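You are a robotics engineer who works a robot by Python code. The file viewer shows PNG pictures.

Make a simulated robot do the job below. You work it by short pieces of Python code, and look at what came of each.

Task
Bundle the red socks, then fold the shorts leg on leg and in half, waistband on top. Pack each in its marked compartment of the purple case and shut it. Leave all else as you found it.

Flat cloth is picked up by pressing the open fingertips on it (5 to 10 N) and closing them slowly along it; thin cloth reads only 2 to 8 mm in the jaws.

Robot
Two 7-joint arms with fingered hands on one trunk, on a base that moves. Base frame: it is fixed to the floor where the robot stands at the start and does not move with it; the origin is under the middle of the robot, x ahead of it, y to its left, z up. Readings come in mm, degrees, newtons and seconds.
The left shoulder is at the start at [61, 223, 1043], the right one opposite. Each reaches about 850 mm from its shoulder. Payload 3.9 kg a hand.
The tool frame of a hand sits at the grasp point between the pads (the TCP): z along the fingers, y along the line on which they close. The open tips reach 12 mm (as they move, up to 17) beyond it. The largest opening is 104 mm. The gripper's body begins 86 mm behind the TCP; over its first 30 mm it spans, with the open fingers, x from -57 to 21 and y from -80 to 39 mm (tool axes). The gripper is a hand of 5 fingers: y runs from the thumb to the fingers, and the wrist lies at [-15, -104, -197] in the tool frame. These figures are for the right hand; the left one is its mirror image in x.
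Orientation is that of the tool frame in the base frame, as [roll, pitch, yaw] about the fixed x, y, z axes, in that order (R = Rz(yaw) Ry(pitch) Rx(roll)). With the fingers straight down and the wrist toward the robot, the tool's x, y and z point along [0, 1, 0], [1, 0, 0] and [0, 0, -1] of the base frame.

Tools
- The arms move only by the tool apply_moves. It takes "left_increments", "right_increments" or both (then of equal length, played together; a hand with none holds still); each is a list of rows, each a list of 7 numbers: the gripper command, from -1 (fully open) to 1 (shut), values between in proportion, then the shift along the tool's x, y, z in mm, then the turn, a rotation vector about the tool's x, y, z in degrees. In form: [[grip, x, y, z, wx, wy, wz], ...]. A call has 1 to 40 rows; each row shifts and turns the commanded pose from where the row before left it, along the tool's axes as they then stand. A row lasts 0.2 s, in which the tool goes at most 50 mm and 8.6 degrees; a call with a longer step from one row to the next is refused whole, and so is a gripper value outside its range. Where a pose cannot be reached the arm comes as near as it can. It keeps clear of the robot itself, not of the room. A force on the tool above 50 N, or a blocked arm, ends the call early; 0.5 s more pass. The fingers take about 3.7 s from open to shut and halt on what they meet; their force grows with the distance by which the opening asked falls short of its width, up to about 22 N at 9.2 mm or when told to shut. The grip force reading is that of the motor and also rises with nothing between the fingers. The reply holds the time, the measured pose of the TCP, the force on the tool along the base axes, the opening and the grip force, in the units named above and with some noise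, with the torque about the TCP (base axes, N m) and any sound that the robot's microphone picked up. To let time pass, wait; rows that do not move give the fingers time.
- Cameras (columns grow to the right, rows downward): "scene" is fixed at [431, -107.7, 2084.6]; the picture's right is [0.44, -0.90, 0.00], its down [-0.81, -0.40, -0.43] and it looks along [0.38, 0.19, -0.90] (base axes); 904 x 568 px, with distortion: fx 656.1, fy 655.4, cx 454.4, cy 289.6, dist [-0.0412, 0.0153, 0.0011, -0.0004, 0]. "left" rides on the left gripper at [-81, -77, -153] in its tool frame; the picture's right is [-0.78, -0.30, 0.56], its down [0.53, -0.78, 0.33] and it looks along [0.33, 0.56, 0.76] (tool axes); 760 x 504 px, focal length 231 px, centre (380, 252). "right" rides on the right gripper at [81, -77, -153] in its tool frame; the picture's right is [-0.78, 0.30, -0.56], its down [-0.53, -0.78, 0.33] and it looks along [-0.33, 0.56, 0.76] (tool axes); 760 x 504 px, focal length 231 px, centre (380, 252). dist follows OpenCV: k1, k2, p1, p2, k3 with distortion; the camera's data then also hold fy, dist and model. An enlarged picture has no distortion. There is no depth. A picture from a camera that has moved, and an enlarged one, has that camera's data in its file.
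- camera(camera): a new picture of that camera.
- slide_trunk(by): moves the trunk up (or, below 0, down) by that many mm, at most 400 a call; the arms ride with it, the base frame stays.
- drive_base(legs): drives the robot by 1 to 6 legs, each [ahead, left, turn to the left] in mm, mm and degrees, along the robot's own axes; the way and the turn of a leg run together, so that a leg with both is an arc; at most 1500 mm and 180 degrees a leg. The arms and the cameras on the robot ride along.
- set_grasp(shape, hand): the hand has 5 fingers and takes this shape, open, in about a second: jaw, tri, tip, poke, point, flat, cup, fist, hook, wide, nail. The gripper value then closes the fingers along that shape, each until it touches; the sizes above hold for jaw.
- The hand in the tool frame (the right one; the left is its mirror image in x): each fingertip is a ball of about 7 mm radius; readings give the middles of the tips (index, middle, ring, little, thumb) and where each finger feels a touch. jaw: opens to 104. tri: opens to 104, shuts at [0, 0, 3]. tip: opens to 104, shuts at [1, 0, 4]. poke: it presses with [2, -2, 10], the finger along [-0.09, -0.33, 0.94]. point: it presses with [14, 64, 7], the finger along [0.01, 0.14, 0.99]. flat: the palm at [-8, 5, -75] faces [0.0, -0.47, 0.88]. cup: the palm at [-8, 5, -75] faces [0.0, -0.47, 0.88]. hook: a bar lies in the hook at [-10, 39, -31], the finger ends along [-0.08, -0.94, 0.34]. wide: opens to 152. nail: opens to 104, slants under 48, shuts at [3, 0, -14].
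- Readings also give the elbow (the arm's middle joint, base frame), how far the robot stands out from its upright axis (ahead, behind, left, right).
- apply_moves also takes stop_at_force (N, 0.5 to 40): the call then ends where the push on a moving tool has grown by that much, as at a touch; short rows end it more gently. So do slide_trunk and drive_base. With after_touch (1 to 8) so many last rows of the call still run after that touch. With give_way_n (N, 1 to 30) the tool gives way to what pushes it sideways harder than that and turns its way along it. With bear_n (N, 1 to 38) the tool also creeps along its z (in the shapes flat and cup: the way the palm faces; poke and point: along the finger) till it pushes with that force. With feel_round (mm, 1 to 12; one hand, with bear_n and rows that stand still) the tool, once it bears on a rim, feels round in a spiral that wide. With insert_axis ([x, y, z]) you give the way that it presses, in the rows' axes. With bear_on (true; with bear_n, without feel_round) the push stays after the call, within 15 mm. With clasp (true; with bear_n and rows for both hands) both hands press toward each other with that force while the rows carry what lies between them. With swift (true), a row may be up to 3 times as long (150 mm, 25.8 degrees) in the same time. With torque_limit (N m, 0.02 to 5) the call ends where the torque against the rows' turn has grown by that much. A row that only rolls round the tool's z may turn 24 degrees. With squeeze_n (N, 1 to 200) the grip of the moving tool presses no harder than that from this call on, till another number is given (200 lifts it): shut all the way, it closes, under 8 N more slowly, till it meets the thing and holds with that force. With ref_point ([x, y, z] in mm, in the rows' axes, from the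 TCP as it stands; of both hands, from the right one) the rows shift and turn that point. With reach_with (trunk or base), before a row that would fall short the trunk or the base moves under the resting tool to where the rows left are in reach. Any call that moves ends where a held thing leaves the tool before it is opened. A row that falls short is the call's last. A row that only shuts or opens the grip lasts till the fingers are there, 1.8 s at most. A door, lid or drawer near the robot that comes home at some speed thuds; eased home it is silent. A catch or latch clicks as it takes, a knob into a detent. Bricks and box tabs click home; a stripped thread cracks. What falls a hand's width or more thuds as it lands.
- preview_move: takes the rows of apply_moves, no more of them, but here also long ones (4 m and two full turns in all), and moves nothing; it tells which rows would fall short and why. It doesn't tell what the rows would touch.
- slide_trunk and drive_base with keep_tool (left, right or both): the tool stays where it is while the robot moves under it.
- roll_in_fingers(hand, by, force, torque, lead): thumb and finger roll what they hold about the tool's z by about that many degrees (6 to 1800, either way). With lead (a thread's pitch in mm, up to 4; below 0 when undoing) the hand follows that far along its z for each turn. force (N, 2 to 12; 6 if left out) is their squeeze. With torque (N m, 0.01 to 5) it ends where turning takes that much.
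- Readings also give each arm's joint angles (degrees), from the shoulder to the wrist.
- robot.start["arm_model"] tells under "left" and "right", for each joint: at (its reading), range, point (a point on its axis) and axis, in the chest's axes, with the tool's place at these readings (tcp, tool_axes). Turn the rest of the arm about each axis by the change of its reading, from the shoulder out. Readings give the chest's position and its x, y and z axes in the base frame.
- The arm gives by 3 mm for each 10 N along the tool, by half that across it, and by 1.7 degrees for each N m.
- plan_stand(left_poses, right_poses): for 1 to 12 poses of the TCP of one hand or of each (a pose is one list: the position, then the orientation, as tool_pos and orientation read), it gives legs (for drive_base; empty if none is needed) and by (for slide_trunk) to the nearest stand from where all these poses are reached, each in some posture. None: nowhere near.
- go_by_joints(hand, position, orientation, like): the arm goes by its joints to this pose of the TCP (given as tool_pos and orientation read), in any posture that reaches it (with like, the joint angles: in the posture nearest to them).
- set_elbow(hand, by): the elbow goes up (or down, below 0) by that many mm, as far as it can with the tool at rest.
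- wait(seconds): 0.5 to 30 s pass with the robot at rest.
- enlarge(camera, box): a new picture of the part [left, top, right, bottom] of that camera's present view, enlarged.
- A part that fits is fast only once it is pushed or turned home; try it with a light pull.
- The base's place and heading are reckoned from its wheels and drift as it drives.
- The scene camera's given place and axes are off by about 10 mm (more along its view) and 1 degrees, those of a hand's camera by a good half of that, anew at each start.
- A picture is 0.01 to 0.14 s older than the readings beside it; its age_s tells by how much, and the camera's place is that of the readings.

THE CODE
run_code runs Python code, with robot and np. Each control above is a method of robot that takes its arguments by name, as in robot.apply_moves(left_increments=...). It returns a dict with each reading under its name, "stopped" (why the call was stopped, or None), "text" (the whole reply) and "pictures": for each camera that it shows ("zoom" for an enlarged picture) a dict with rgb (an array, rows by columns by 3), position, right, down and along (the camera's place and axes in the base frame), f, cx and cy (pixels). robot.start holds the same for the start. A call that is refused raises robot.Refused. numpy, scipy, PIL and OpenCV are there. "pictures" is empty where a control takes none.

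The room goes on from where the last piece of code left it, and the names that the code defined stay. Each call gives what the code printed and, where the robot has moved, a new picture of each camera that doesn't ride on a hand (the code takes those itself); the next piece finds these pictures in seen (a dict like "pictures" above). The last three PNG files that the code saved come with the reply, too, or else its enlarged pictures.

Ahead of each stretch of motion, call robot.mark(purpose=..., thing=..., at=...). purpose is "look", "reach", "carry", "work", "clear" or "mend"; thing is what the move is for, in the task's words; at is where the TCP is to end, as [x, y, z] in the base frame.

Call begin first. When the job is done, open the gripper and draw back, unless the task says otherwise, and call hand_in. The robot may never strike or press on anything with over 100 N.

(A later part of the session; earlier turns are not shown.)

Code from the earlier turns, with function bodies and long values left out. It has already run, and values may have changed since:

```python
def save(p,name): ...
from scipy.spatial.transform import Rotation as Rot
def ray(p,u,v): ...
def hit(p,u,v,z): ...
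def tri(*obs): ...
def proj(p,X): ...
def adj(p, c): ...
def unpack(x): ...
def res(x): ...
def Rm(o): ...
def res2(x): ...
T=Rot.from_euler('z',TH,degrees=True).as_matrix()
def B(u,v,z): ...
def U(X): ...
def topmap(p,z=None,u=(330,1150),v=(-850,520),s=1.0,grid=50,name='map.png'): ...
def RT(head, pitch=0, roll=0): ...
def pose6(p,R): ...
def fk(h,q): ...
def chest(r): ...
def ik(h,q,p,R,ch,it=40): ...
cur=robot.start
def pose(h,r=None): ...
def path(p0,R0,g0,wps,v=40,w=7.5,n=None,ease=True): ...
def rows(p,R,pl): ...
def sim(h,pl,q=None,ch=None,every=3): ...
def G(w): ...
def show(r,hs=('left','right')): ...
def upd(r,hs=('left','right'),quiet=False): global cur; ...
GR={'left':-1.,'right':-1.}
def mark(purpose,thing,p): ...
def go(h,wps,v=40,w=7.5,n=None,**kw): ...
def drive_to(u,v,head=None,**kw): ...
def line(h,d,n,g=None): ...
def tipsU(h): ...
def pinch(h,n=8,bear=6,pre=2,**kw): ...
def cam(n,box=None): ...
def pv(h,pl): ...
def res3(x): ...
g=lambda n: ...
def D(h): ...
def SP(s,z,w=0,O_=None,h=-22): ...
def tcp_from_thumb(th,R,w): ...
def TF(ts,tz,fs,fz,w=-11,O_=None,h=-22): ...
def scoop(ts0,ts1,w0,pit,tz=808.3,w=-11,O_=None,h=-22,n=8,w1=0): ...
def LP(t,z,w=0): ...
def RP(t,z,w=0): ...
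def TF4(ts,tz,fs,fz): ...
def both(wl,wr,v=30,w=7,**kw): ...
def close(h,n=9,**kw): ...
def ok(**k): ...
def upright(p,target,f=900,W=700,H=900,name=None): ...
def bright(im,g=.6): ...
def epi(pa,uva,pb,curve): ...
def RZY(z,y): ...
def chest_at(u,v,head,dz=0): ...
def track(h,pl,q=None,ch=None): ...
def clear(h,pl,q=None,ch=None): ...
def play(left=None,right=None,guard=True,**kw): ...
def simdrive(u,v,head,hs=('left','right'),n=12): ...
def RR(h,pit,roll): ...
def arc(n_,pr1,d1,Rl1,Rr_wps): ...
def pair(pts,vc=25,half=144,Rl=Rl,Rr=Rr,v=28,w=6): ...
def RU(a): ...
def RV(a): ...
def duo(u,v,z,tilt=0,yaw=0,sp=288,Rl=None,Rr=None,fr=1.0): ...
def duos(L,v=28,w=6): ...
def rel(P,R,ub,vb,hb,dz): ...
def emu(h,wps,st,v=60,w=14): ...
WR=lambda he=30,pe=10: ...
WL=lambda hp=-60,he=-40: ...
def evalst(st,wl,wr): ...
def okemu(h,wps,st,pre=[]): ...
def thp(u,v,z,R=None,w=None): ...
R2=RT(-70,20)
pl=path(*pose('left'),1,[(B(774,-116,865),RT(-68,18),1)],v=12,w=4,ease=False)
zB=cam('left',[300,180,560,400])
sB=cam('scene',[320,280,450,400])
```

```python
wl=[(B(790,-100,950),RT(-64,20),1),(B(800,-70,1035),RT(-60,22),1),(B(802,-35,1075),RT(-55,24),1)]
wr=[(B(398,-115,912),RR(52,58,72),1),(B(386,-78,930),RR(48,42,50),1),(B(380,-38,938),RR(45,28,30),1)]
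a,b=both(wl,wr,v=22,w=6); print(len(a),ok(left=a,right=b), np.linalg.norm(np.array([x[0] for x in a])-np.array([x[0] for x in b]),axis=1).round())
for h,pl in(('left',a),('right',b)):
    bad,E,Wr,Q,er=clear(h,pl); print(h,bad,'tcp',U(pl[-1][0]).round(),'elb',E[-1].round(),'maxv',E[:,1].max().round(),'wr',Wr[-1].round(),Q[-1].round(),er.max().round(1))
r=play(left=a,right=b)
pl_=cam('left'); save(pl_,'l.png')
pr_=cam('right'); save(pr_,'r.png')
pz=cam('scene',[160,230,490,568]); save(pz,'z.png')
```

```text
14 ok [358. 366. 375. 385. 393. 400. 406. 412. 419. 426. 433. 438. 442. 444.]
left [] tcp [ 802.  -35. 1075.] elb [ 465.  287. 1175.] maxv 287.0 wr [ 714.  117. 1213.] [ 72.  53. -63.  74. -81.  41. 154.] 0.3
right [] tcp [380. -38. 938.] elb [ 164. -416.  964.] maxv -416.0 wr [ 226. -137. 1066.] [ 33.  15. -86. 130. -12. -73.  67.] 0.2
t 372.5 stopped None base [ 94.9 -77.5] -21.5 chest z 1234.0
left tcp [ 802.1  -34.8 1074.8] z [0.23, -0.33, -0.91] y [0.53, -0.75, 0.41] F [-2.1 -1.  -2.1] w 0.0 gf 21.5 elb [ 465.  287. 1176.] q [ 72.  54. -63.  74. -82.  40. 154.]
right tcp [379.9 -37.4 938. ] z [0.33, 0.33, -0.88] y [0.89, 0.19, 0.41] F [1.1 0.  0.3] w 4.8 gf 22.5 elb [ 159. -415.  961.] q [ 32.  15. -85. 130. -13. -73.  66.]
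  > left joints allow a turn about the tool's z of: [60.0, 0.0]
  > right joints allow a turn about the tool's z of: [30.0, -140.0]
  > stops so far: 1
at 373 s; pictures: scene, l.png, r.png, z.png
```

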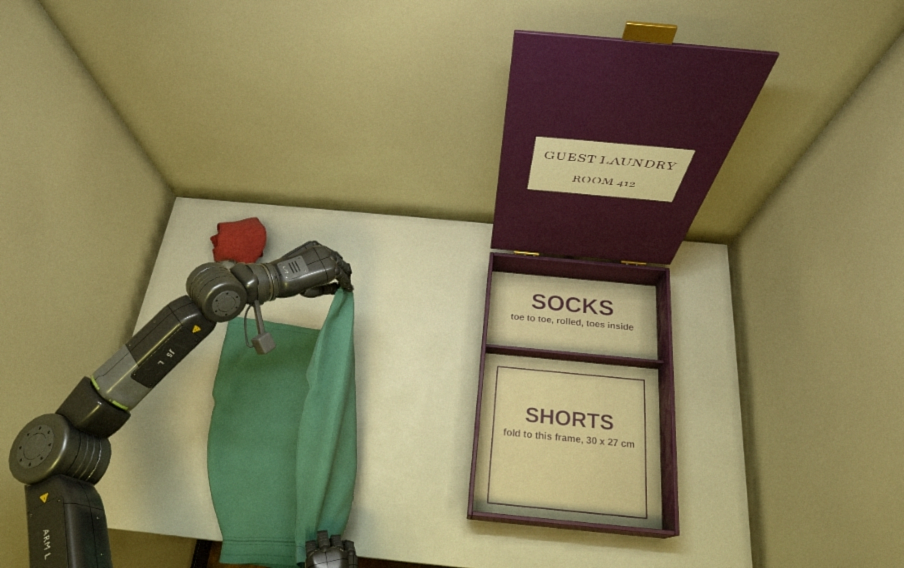

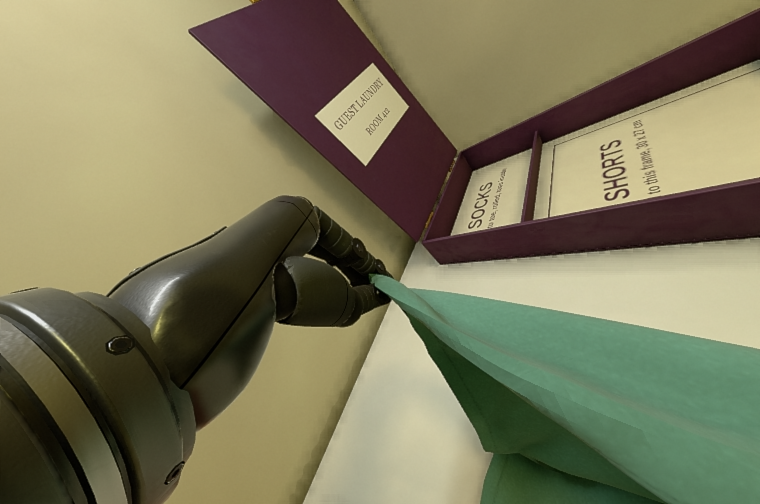

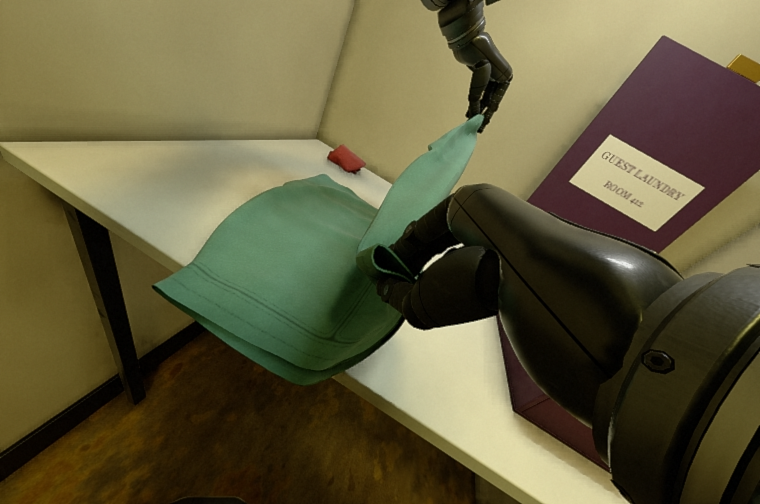

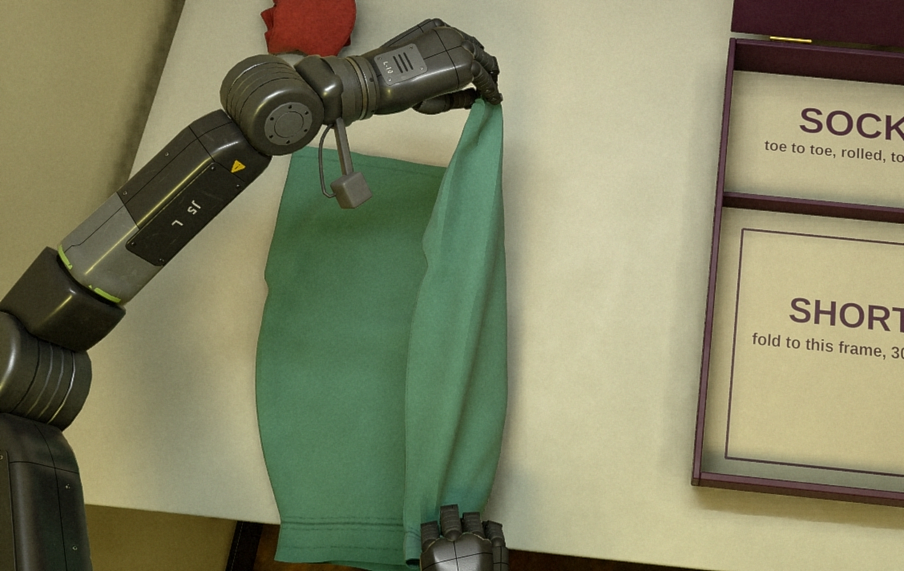

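```python
zB=cam('left',[380,290,700,504]); save(zB,'zB.png')
zR=cam('right',[140,100,520,400]); save(zR,'zR.png')
for z in (805,820,840,860): print(z,U(hit(pl_,487,451,z)).round(),U(hit(pl_,495,456,z)).round())
```

```text
805 [824.  30. 805.] [814.  31. 805.]
820 [817.  30. 820.] [808.  30. 820.]
840 [809.  30. 840.] [800.  30. 840.]
860 [801.  30. 860.] [792.  30. 860.]
at 374 s; pictures: zB.png, zR.png
```

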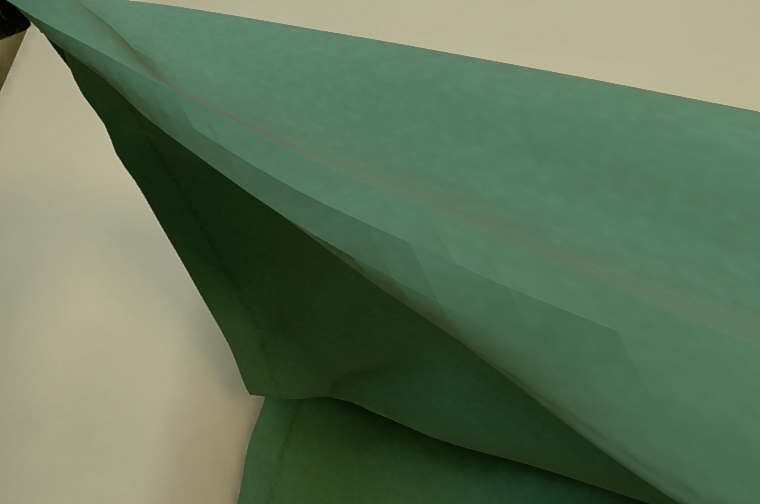

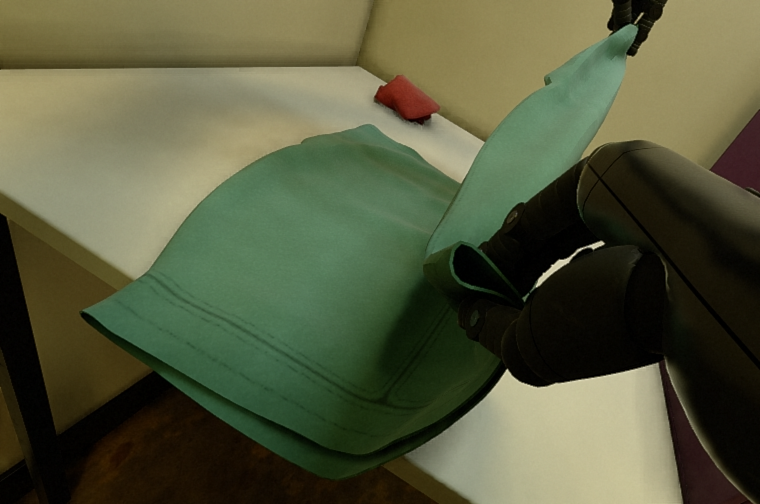

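```python
wl=[(B(795,-100,1072),RT(-55,22),1),(B(793,-112,1050),RT(-55,20),1)]
wr=[(B(380,-25,938),RR(45,26,26),1)]
a,b=both(wl,wr,v=18,w=6); print(len(a),ok(left=a,right=b), np.linalg.norm(np.array([x[0] for x in a])-np.array([x[0] for x in b]),axis=1).round())
r=play(left=a,right=b)
pl_=cam('left'); save(pl_,'l.png')
zB=cam('left',[380,290,700,504]); save(zB,'zB.png')
pz=cam('scene',[200,260,440,450]); save(pz,'z.png')
```

```text
8 ok [443. 442. 442. 442. 442. 441. 438. 437.]
t 375.9 stopped None base [ 94.9 -77.5] -21.5 chest z 1233.3
left tcp [ 792.8 -112.3 1049.9] z [0.2, -0.28, -0.94] y [0.54, -0.77, 0.35] F [-1.2 -0.7 -1.4] w 0.0 gf 22.3 elb [ 488.  238. 1173.] q [ 75.  44. -69.  73. -93.  40. 167.]
right tcp [380.2 -26.  937.9] z [0.31, 0.31, -0.9] y [0.88, 0.26, 0.4] F [ 0.8 -0.1 -0.2] w 4.8 gf 22.4 elb [ 177. -409.  967.] q [ 35.  13. -86. 129.  -9. -73.  64.]
  > left joints allow a turn about the tool's z of: [50.0, 0.0]
  > right joints allow a turn about the tool's z of: [30.0, -130.0]
  > stops so far: 1
at 376 s; pictures: scene, l.png, zB.png, z.png
```

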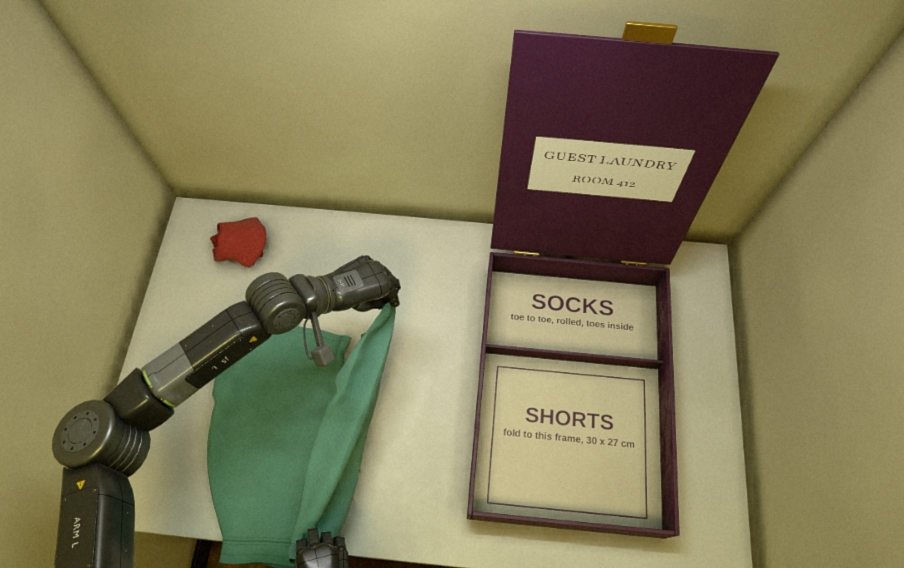

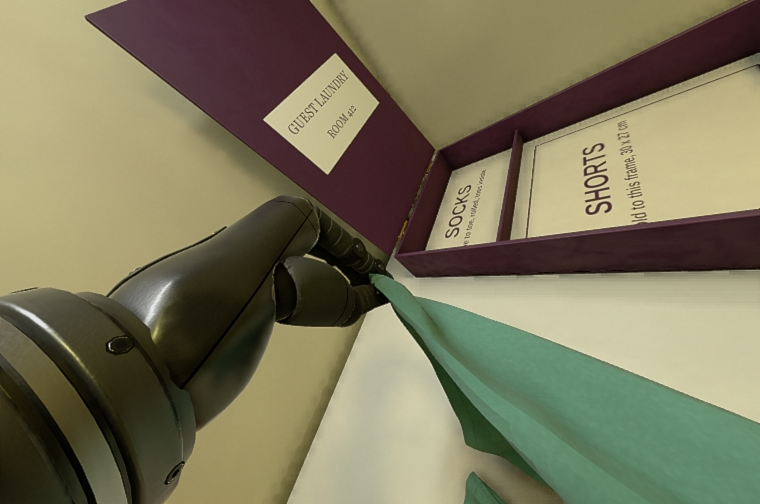

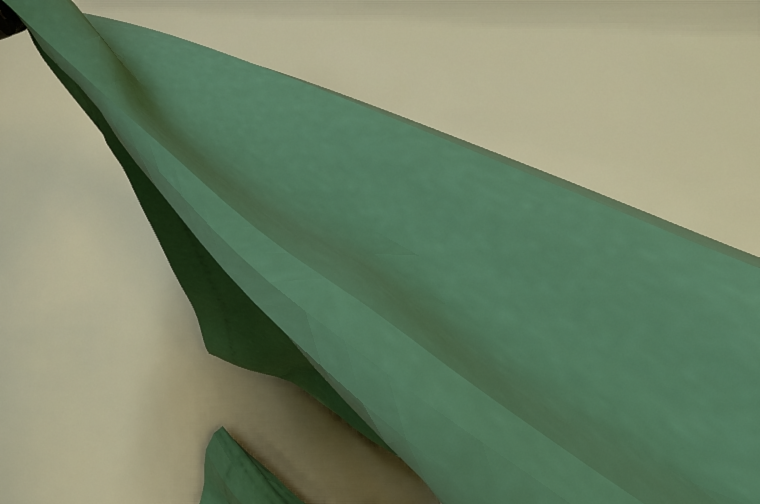

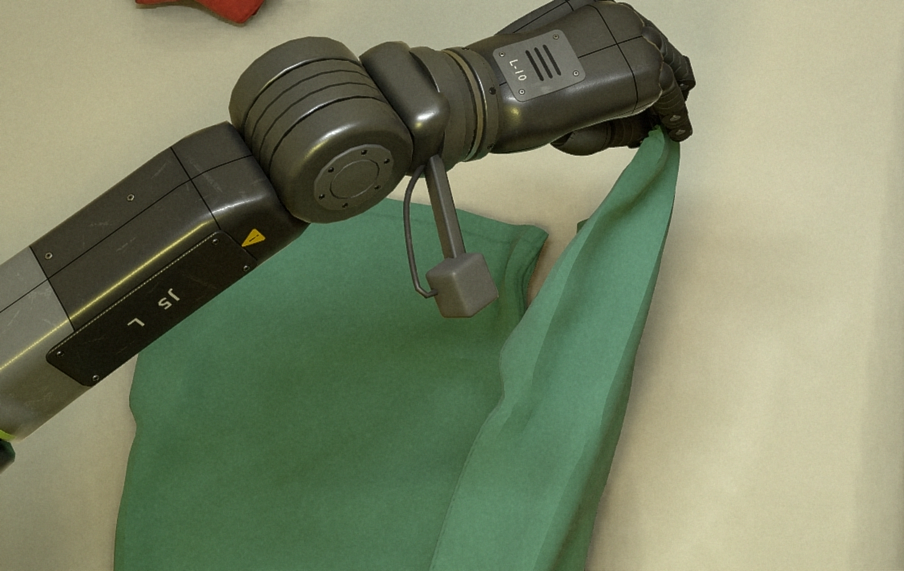

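```python
X,e=tri((pz,578,223),(zB,209,353)); print('R inner',U(X).round(1),e.round(1))
X,e=tri((pz,547,233),(zB,222,428)); print('L inner',U(X).round(1),e.round(1))
for z in (803,815,830,845): print(z,U(hit(zB,209,353,z)).round(),U(hit(pz,578,223,z)).round())
```

```text
R inner [817.1 -36.1 814.8] [0.9 0.9]
L inner [831.   -2.5 750.2] [1.8 1.8]
803 [823. -35. 803.] [820. -35. 803.]
815 [818. -36. 815.] [816. -37. 815.]
830 [811. -36. 830.] [811. -39. 830.]
845 [805. -37. 845.] [805. -42. 845.]
at 376 s; pictures: none, as the robot has not moved
```

```python
wl=[(B(796,-88,1035),RT(-54,20),1),(B(799,-30,1035),RT(-50,20),1),(B(801,35,1028),RT(-46,20),1),(B(803,100,1003),RT(-42,20),1)]
wr=[(B(380,-15,937),RR(44,25,24),1),(B(379,5,935),RR(42,22,19),1),(B(379,30,929),RR(40,20,14),1),(B(378,55,916),RR(38,18,9),1)]
a,b=both(wl,wr,v=22,w=6); print(len(a),ok(left=a,right=b), np.linalg.norm(np.array([x[0] for x in a])-np.array([x[0] for x in b]),axis=1).round())
for h,pl in(('left',a),('right',b)):
    bad,E,Wr,Q,er=clear(h,pl); print(h,bad,'tcp',U(pl[-1][0]).round(),'elb',E[-1].round(),'maxv',E[:,1].max().round(),'wr',Wr[-1].round(),Q[-1].round(),er.max().round(1))
r=play(left=a,right=b)
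pl_=cam('left'); save(pl_,'l.png')
pr_=cam('right'); save(pr_,'r.png')
pz=cam('scene',[160,230,490,568]); save(pz,'z.png')
```

```text
13 ok [435. 434. 434. 434. 433. 433. 433. 433. 434. 434. 435. 436. 436.]
left [] tcp [ 803.  100. 1003.] elb [ 417.  352. 1171.] maxv 352.0 wr [ 690.  222. 1153.] [ 62.  67. -64.  77. -80.  33. 156.] 0.2
right [] tcp [378.  55. 916.] elb [ 225. -330.  976.] maxv -330.0 wr [ 250.  -43. 1071.] [ 38.  -3. -91. 115.  -3. -78.  56.] 0.2
t 380.3 stopped None base [ 94.9 -77.5] -21.5 chest z 1233.2
left tcp [ 802.8  100.8 1003.5] z [0.25, -0.23, -0.94] y [0.7, -0.63, 0.34] F [-0.9 -0.9 -1.2] w 0.0 gf 21.9 elb [ 416.  350. 1171.] q [ 62.  67. -63.  77. -81.  34. 156.]
right tcp [377.   56.1 915.7] z [0.24, 0.19, -0.95] y [0.84, 0.46, 0.3] F [ 1.   0.1 -0.2] w 4.8 gf 22.1 elb [ 222. -330.  974.] q [ 38.  -3. -91. 116.  -3. -78.  56.]
  > left joints allow a turn about the tool's z of: [70.0, 0.0]
  > right joints allow a turn about the tool's z of: [10.0, -70.0]
  > stops so far: 1
at 381 s; pictures: scene, l.png, r.png, z.png
```

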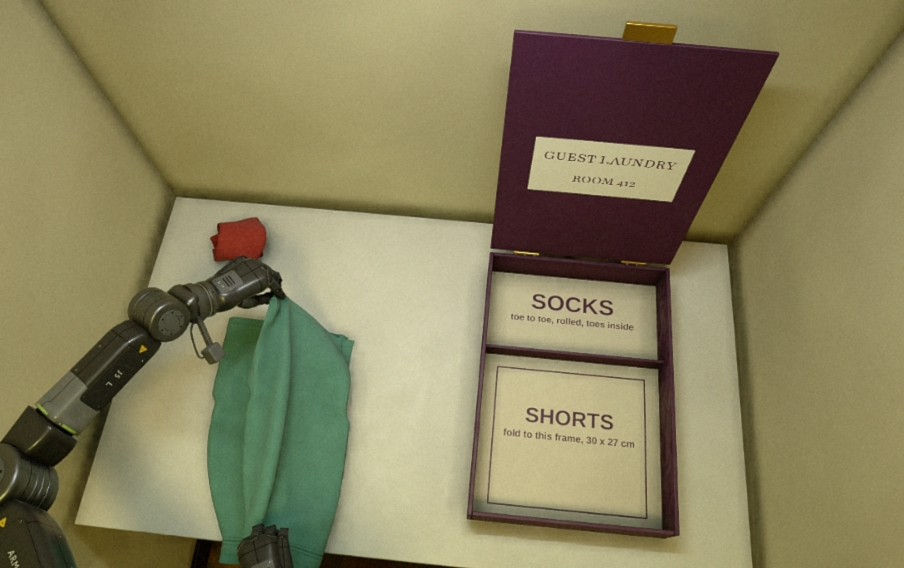

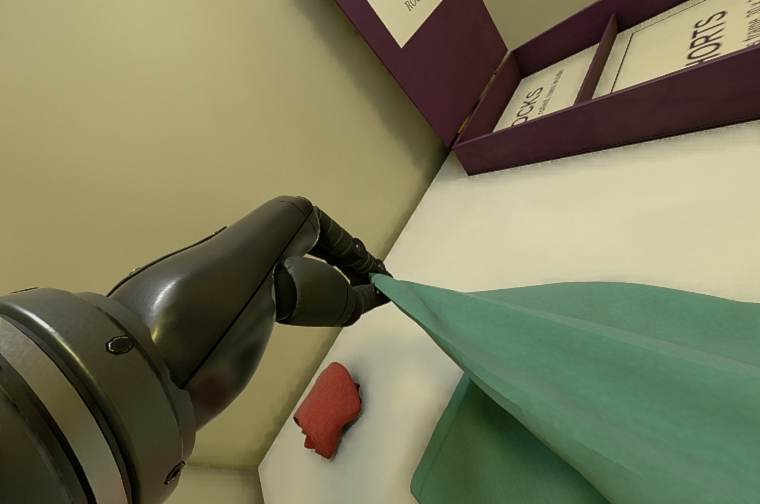

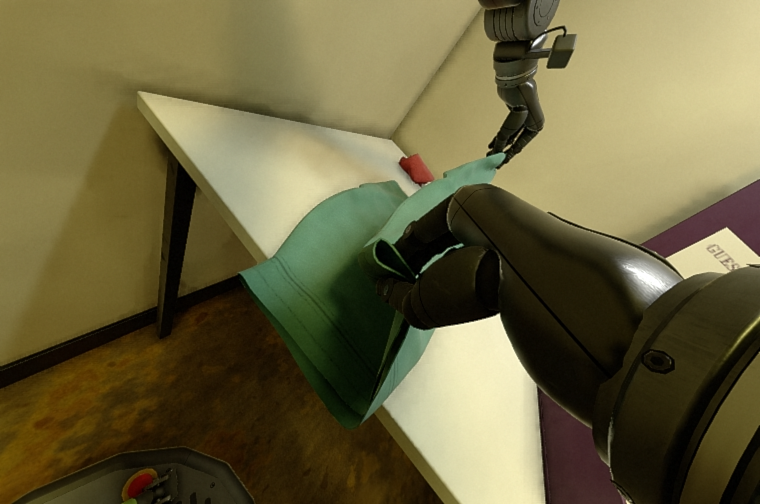

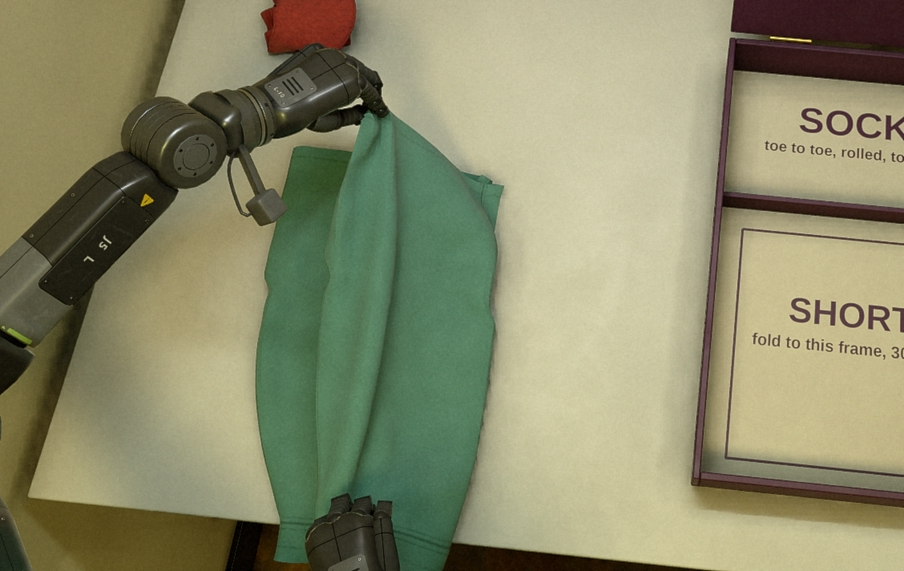

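```python
for he,pe in((-36,38),(-30,40),(-28,35)):
    wl=[(B(805,160,960),RT((he-42)/2,28),1),(B(806,208,900),RT(he,pe),1)]
    wr=[(B(378,78,898),RR(34,20,8),1),(B(378,98,872),RR(30,22,8),1)]
    a,b=both(wl,wr,v=20,w=6); print(len(a),ok(left=a,right=b), np.linalg.norm(np.array([x[0] for x in a])-np.array([x[0] for x in b]),axis=1).round())
    a2=a+path(*a[-1],[(B(806,236,828),RT(he,pe),1),(B(790,252,830),RT(he,pe),1)])
    for h,pl in(('left',a2),('right',b)):
        bad,E,Wr,Q,er=clear(h,pl); print(h,bad,'tcp',U(pl[-1][0]).round(),'elb',E[-1].round(),'maxv',E[:,1].max().round(),'wr',Wr[-1].round(),Q[-1].round(),er.max().round(1))
```

```text
10 ok [437. 437. 438. 439. 439. 440. 441. 442. 442. 443.]
left ['left wall 383'] tcp [790. 252. 830.] elb [ 361.  328. 1040.] maxv 373.0 wr [634. 384. 921.] [ 20.  51. -16.  42. -31.  42.  75.] 0.3
right [] tcp [378.  98. 872.] elb [ 198. -283.  954.] maxv -283.0 wr [ 229.   12. 1015.] [ 30.  -8. -97. 103. -19. -75.  65.] 0.3
10 ok [437. 437. 438. 439. 439. 440. 441. 442. 442. 443.]
left ['left wall 377'] tcp [790. 252. 830.] elb [ 337.  326. 1020.] maxv 378.0 wr [618. 368. 914.] [ 13.  48.  -5.  50. -36.  34.  77.] 0.2
right [] tcp [378.  98. 872.] elb [ 198. -283.  954.] maxv -283.0 wr [ 229.   12. 1015.] [ 30.  -8. -97. 103. -19. -75.  65.] 0.3
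10 ok [437. 437. 438. 439. 439. 440. 441. 442. 442. 443.]
left ['left wall 379'] tcp [790. 252. 830.] elb [ 336.  339. 1032.] maxv 379.0 wr [622. 359. 932.] [ 12.  51. -10.  55. -41.  27.  88.] 0.2
right [] tcp [378.  98. 872.] elb [ 198. -283.  954.] maxv -283.0 wr [ 229.   12. 1015.] [ 30.  -8. -97. 103. -19. -75.  65.] 0.3
at 381 s; pictures: scene
```

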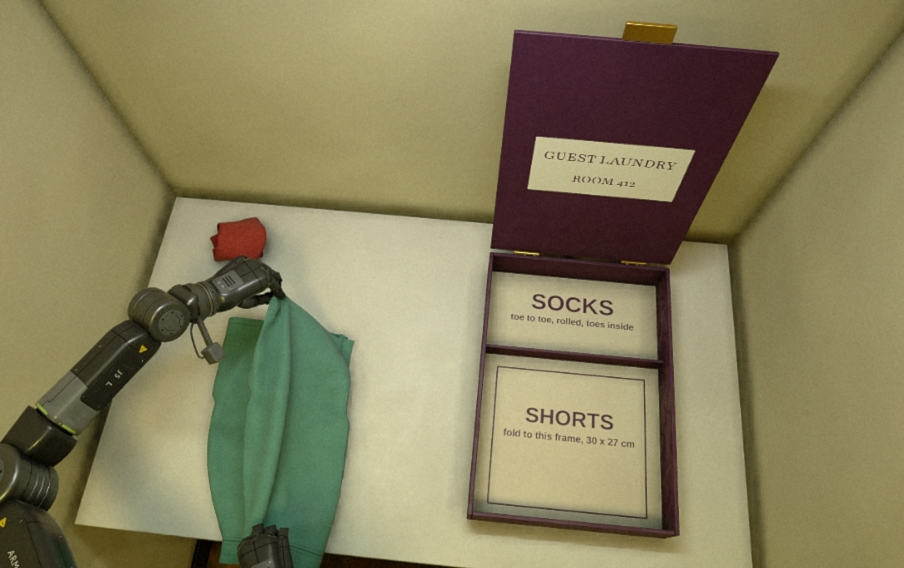

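```python
he,pe=-36,38
wl=[(B(805,160,960),RT((he-42)/2,28),1),(B(806,208,900),RT(he,pe),1)]
a,b=both(wl,wr,v=20,w=6)
r=play(left=a,right=b)
pl_=cam('left'); save(pl_,'l.png')
pr_=cam('right',[150,100,520,400]); save(pr_,'r.png')
pz=cam('scene',[130,260,430,568]); save(pz,'z.png')
```

```text
t 383.2 stopped None base [ 94.9 -77.5] -21.5 chest z 1234.0
left tcp [804.6 208.6 900.9] z [0.5, -0.35, -0.79] y [0.64, -0.46, 0.62] F [-0.8 -1.6 -2.1] w 0.0 gf 22.4 elb [ 354.  354. 1072.] q [ 19.  58. -21.  62. -34.  28.  90.]
right tcp [377.2  97.8 872.4] z [0.32, 0.18, -0.93] y [0.87, 0.34, 0.37] F [0.9 0.4 0. ] w 4.8 gf 22.3 elb [ 177. -280.  944.] q [ 26.  -8. -94. 103. -22. -74.  60.]
  > left joints allow a turn about the tool's z of: [50.0, -210.0]
  > right joints allow a turn about the tool's z of: [0.0, -90.0]
  > stops so far: 1
at 383 s; pictures: scene, l.png, r.png, z.png
```

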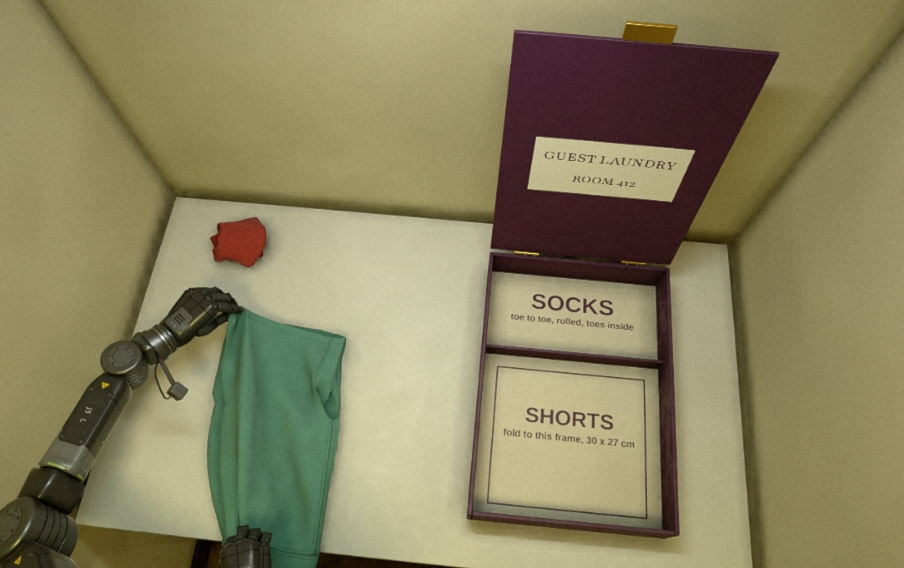

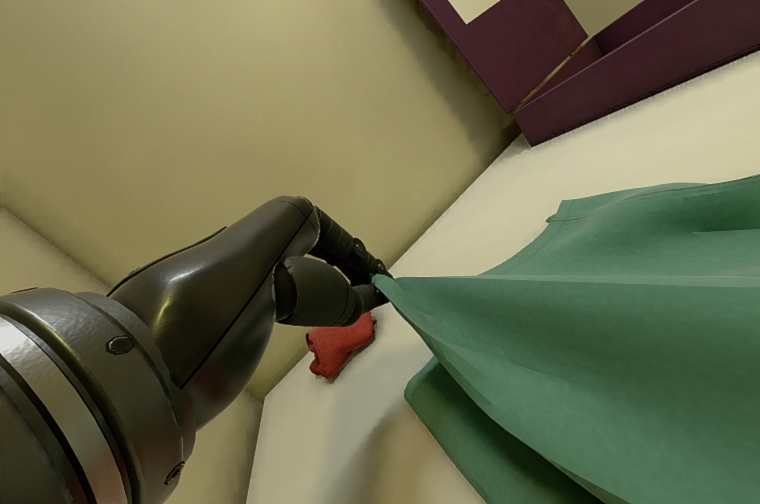

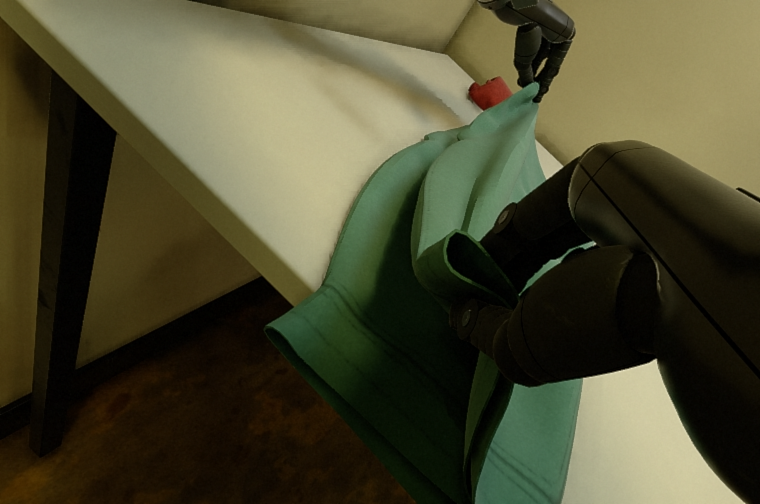

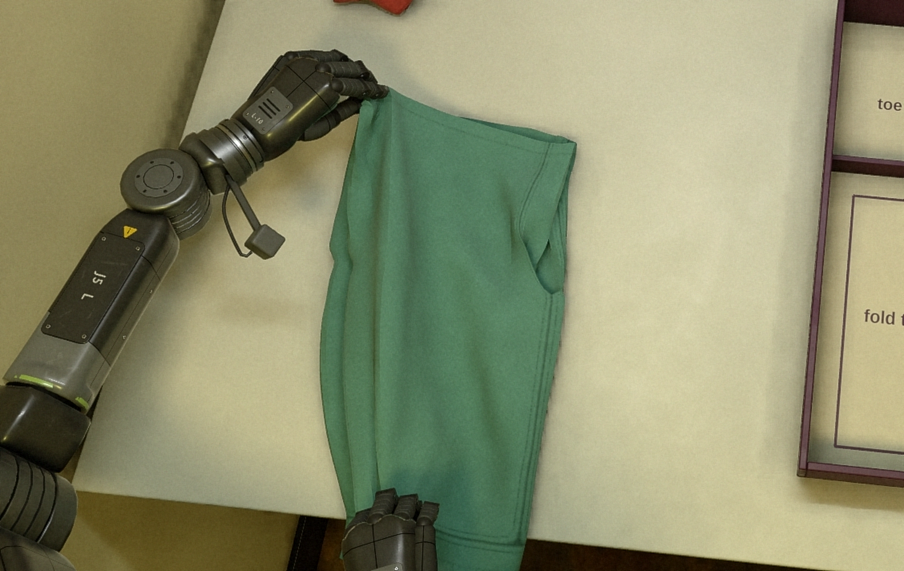

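```python
wl=[(B(806,228,860),RT(-36,39),1),(B(806,236,826),RT(-36,40),1)]
wr=[(B(378,108,852),RR(26,26,8),1),(B(378,114,832),RR(24,28,8),1)]
a,b=both(wl,wr,v=16,w=6); print(len(a),ok(left=a,right=b))
r=play(left=a,right=b)
pl_=cam('left'); save(pl_,'l.png')
pr_=cam('right',[150,100,520,400]); save(pr_,'r.png')
pz=cam('scene',[130,260,430,568]); topmap(pz,z=806,u=(330,900),v=(-120,400),s=1.5)
```

```text
8 row 7 (row 7: the arm would meet the robot's body; short by 5.0 mm and 1.0 degrees; no clear posture reaches the last pose from he
Traceback (most recent call last):
  File "code127", line 4, in <module>
    r=play(left=a,right=b)
  File "code81", line 29, in play
    return _play2(left=left,right=right,**kw)
  File "code20", line 7, in play
    if 'fall short' in t: raise RuntimeError(t.split('\nleft fingertips')[0].split('\nright fingertips')[0])
                          ^^^^^^^^^^^^^^^^^^^^^^^^^^^^^^^^^^^^^^^^^^^^^^^^^^^^^^^^^^^^^^^^^^^^^^^^^^^^^^^^^^
RuntimeError: right hand would fall short: row 7 (row 7: the arm would meet the robot's body; short by 5.0 mm and 1.0 degrees; no clear posture reaches the last pose from here; it does with the base -71.0 mm ahead and 71.0 to the left; it does with the tool turned by [1.0, 14.0, 6.0] degrees about the base axes; with reach_with the robot looks for a place from which the rows are in reach)
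at 383 s; pictures: scene
```

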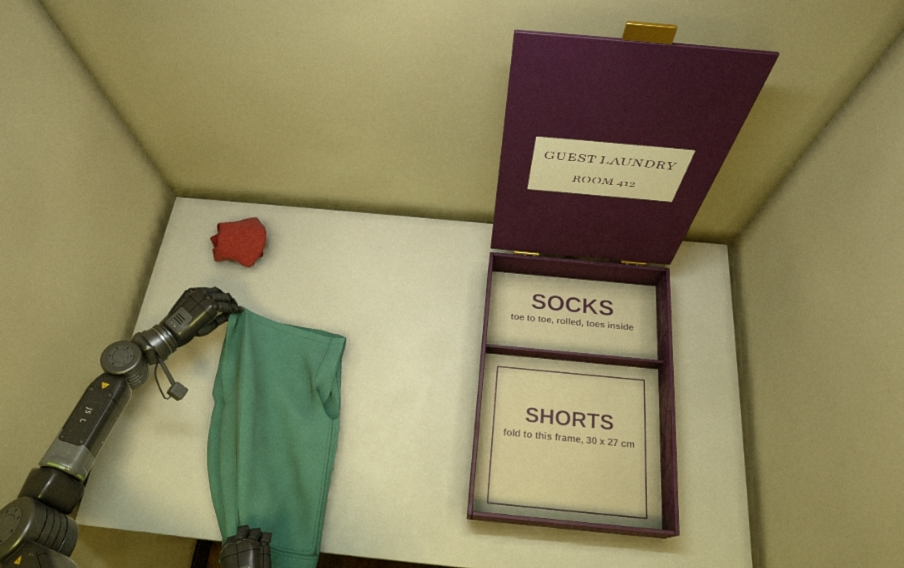

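```python
for hd,pt in((28,18),(28,14),(26,10)):
    wr=[(B(378,108,852),RR(29,(22+pt)/2,8),1),(B(378,114,832),RR(hd,pt,8),1)]
    a,b=both(wl,wr,v=16,w=6)
    b2=b+path(*b[-1],[(B(368,112,836),RR(hd,pt-3,8),1),(B(365,100,890),RR(hd,pt-3,8),1)],v=20)
    o=ok(right=b2); print(hd,pt,o)
    if o=='ok': break
r=play(left=a,right=b)
pl_=cam('left'); save(pl_,'l.png')
pr_=cam('right',[150,100,520,400]); save(pr_,'r.png')
pz=cam('scene',[130,260,430,568]); topmap(pz,z=806,u=(330,900),v=(-120,400),s=1.5)
```

```text
28 18 row 9, 13, 14 (row 9: the arm would meet the robot's body; short by 7.0 mm and 2.0 degrees; no clear posture reaches the last pose
28 14 row 7, 9, 12, 13, 14 (row 7: the arm would meet the robot's body; short by 5.0 mm and 1.0 degrees; no clear posture reaches the la
26 10 row 6, 7, 12, 13, 14 (row 6: the arm would meet the robot's body; short by 7.0 mm and 2.0 degrees; no clear posture reaches the la
Traceback (most recent call last):
  File "code128", line 7, in <module>
    r=play(left=a,right=b)
  File "code81", line 29, in play
    return _play2(left=left,right=right,**kw)
  File "code20", line 7, in play
    if 'fall short' in t: raise RuntimeError(t.split('\nleft fingertips')[0].split('\nright fingertips')[0])
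                          ^^^^^^^^^^^^^^^^^^^^^^^^^^^^^^^^^^^^^^^^^^^^^^^^^^^^^^^^^^^^^^^^^^^^^^^^^^^^^^^^^^
RuntimeError: right hand would fall short: row 6, 7 (row 6: the arm would meet the robot's body; short by 7.0 mm and 2.0 degrees; no clear posture reaches the last pose from here; it does with the base 0.0 mm ahead and 100.0 to the left; it does with the tool turned by [1.0, 15.0, 2.0] degrees about the base axes; with reach_with the robot looks for a place from which the rows are in reach)
at 383 s; pictures: scene
```

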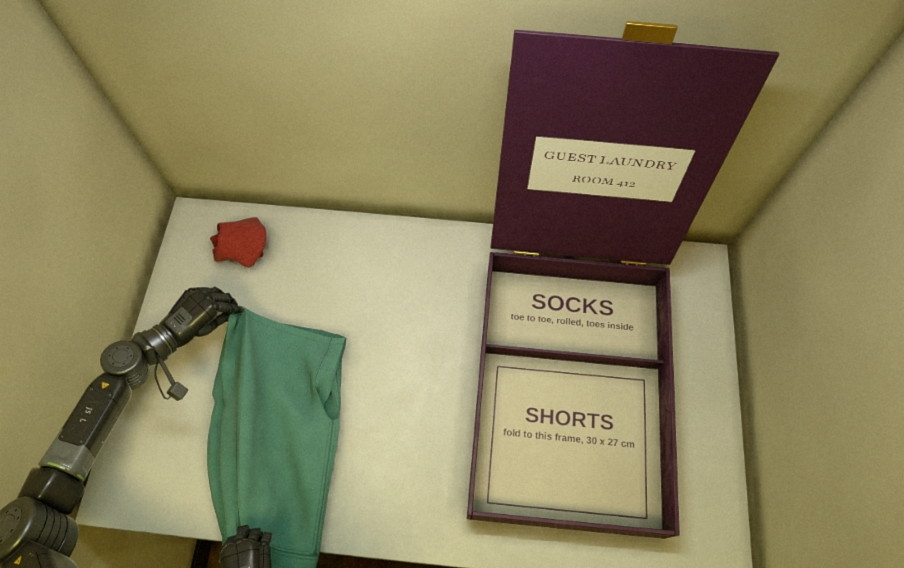

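```python
for hd,pt,rl,ro in((40,20,8,0),(45,25,8,0),(50,20,5,0),(40,10,0,0),(35,5,0,0),(30,22,8,-12),(30,22,8,12),(45,30,15,0),(55,30,20,0)):
    Rf=RT(hd,pt,ro)@Rot.from_euler('z',rl,degrees=True).as_matrix()
    b=path(*pose('right'),1,[(B(378,112,834),Rf,1)],v=12,w=5)
    b2=b+path(*b[-1],[(B(370,106,838),Rf,1),(B(368,90,890),Rf,1)],v=20)
    E,Wr,Q,er=track('right',b2)
    print(hd,pt,rl,ro,ok(right=b2)[:70],(T.T@Rf)[:,0].round(2),Wr[len(b)-1].round(),E[len(b)-1].round())
```

```text
40 20 8 0 ok [-0.5  0.8  0.1] [251.   5. 983.] [ 190. -291.  951.]
45 25 8 0 ok [-0.6  0.8  0.1] [252. -15. 968.] [ 191. -312.  953.]
50 20 5 0 ok [-0.7  0.7  0. ] [275. -19. 983.] [ 218. -317.  971.]
40 10 0 0 ok [-0.6  0.8  0. ] [ 283.   12. 1010.] [ 220. -282.  971.]
35 5 0 0 ok [-0.6  0.8  0. ] [ 287.   30. 1021.] [ 215. -260.  969.]
30 22 8 -12 row 2, 3, 4, 5, 6, 10, 11, 12 (row 2: the arm would meet the robot's b [-0.3  0.9 -0.1] [210.  62. 973.] [ 169. -237.  944.]
30 22 8 12 ok [-0.4  0.9  0.2] [251.  -9. 973.] [ 168. -298.  940.]
45 30 15 0 ok [-0.5  0.8  0.1] [235. -13. 952.] [ 167. -308.  940.]
55 30 20 0 ok [-0.6  0.8  0.2] [252. -30. 953.] [ 177. -323.  946.]
at 383 s; pictures: scene
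```

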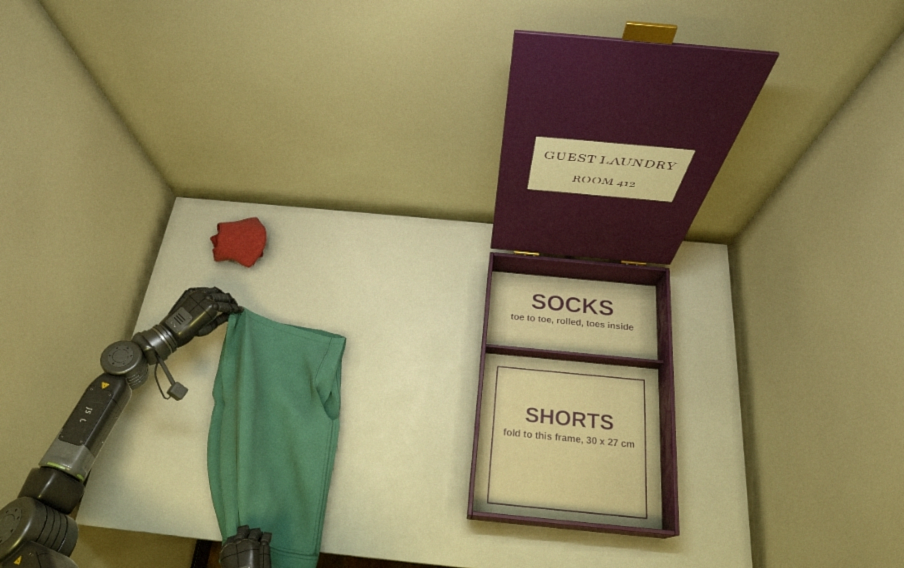

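```python
Rf=RT(31,21,12)@Rot.from_euler('z',6,degrees=True).as_matrix()
wr=[(B(378,113,834),Rf,1)]
a,b=both(wl,wr,v=16,w=6)
r=play(left=a,right=b)
pl_=cam('left'); save(pl_,'l.png')
pr_=cam('right',[150,100,520,400]); save(pr_,'r.png')
pz=cam('scene',[130,260,430,568]); topmap(pz,z=806,u=(330,900),v=(-120,400),s=1.5)
```

```text
t 385.4 stopped None base [ 94.9 -77.5] -21.5 chest z 1233.4
left tcp [806.1 235.7 825.9] z [0.52, -0.38, -0.77] y [0.62, -0.45, 0.64] F [-1.2 -1.8 -1.8] w 0.0 gf 22.4 elb [ 379.  301. 1036.] q [ 26.  47. -16.  35. -32.  45.  72.]
right tcp [378.3 112.8 833.4] z [0.2, 0.36, -0.91] y [0.85, 0.39, 0.34] F [0.9 0.6 0.4] w 4.8 gf 21.7 elb [ 160. -299.  935.] q [ 24.  -4. -89.  98. -14. -54.  60.]
  > left joints allow a turn about the tool's z of: [10.0, -190.0]
  > right joints allow a turn about the tool's z of: [10.0, -90.0]
  > stops so far: 1
at 386 s; pictures: scene, l.png, r.png, map.png
```

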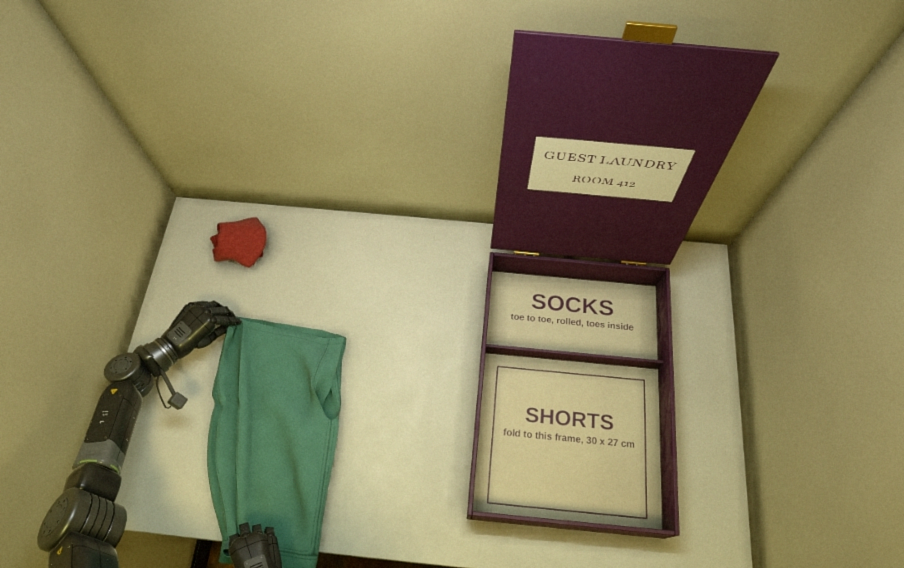

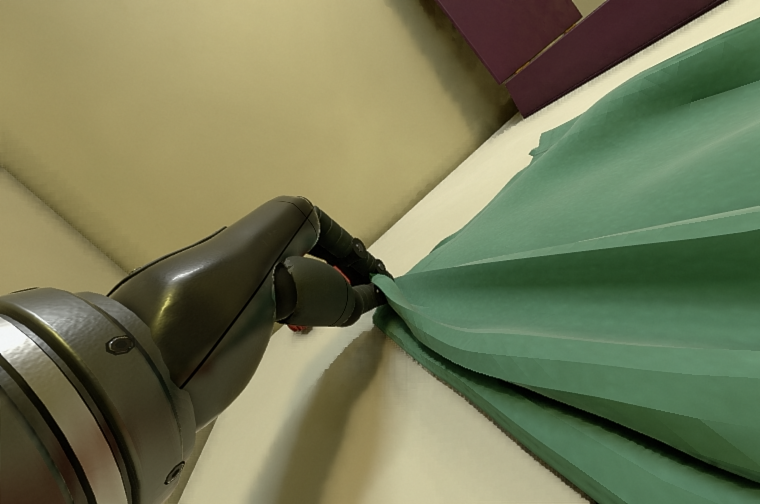

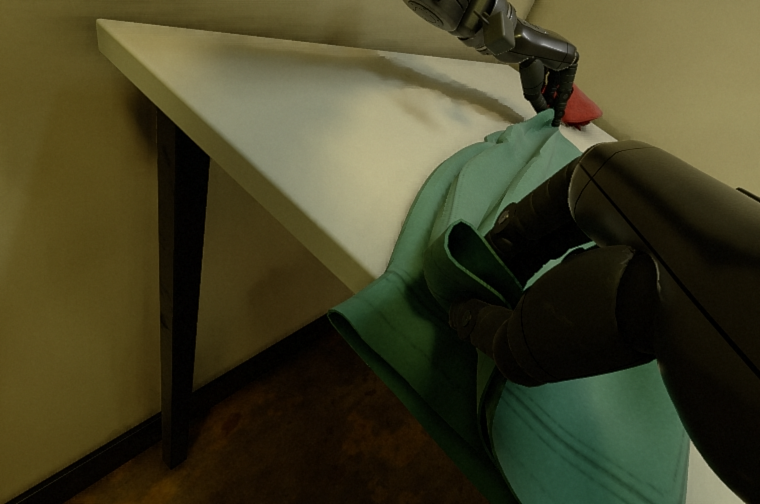

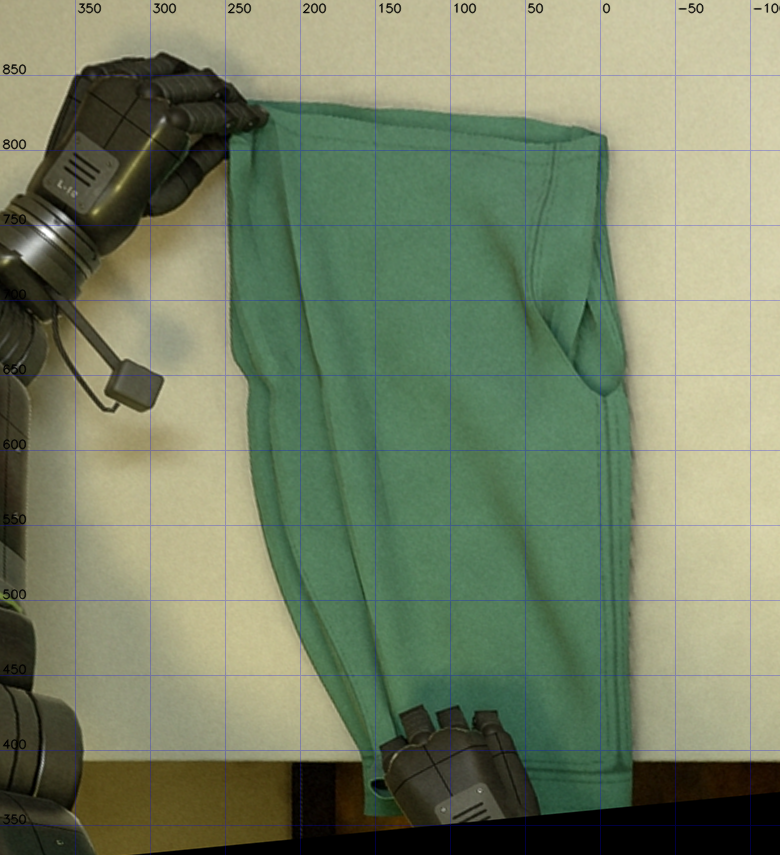

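```python
pL,RL_=pose('left');pR,RR_=pose('right')
def openrows(p,R,w,n=4,dz=0): return [(p+np.array([0,0,dz*(i+1)/n]),R,1+(G(w)-1)*(i+1)/n) for i in range(n)]
a=openrows(pL,RL_,28,dz=5); a+=[a[-1]]
b=openrows(pR,RR_,30,dz=3); b+=[b[-1]]
a2=path(*a[-1],[(B(792,247,838),RL_,G(32)),(B(772,245,875),RT(-33,38),G(40)),(B(690,200,950),RT(-28,36),G(48))],v=30,w=6)
b2=path(*b[-1],[(B(370,106,845),RR_,G(34)),(B(366,80,900),RR_,G(40)),(B(350,-120,980),RT(25,30),G(48)),(B(335,-330,1000),RT(10,35),G(48))],v=45,w=7)
n=max(len(a2),len(b2))
a+=path(*a[-1],[(B(792,247,838),RL_,G(32)),(B(772,245,875),RT(-33,38),G(40)),(B(690,190,950),RT(-32,36),G(48))],n=n); b+=b2
print(len(a),len(b),ok(left=a,right=b))
for h,pl in(('left',a),('right',b)):
    bad,E,Wr,Q,er=clear(h,pl); print(h,bad,'tcp',U(pl[-1][0]).round(),'elb',E[-1].round(),'maxv',E[:,1].max().round(),'wr',Wr[:,1].max().round(),Wr[-1].round(),Q[-1].round(),er.max().round(1))
# the next stroke from this stance
q=clear('left',a)[3][-1]
for hd in (0,-15):
    st=path(*a[-1],[(B(480,100,920),RT(hd,45),0),(B(345,85,860),RT(hd,52),0),(B(345,85,812),RT(hd,55),0),(B(380,85,812),RT(hd,55),0),(B(440,85,960),RT(hd,35),0),(B(590,85,1025),RT(hd,10),0),(B(730,85,960),RT(hd,-10),0),(B(785,85,845),RT(hd,-25),0),(B(820,85,860),RT(hd,-25),0)],v=49,w=8.4)
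    bad,E,Wr,Q,er=clear('left',st,q); print(hd,bad,E[::3].round().tolist(),er.max().round(1),Q[:,3].min().round(),Q[:,3].max().round())
```

```text
19 19 row 13, 14, 15, 16, 17, 18, 19 (row 13: joint 4 at its end (1 is at the shoulder); short by 20.0 mm and 2.0 degrees; no clear post
left ['left wall 432'] tcp [690. 190. 950.] elb [ 268.  433. 1143.] maxv 433.0 wr 380.0 [ 528.  309. 1048.] [-32.  73.  12. 102. -21.   3.  90.] 0.2
right [] tcp [ 335. -330. 1000.] elb [ -60. -600. 1177.] maxv -296.0 wr -11.0 [ 156. -412. 1077.] [ 23.  81. -65. 143. -27. -40.  86.] 109.9
0 ['left wall 434'] [[257.0, 434.0, 1139.0], [171.0, 412.0, 1070.0], [30.0, 311.0, 1010.0], [-29.0, 310.0, 1065.0], [4.0, 294.0, 1015.0], [-27.0, 276.0, 1032.0], [201.0, 277.0, 941.0], [362.0, 226.0, 974.0], [423.0, 192.0, 1015.0], [469.0, 145.0, 1067.0]] 160.2 13.0 143.0
-15 ['left wall 434'] [[258.0, 434.0, 1139.0], [167.0, 419.0, 1082.0], [2.0, 305.0, 1026.0], [-106.0, 115.0, 1084.0], [-66.0, 120.0, 1023.0], [-36.0, 293.0, 1056.0], [215.0, 405.0, 1060.0], [364.0, 366.0, 1095.0], [433.0, 280.0, 1080.0], [479.0, 176.0, 1094.0]] 157.2 5.0 143.0
at 386 s; pictures: scene
```

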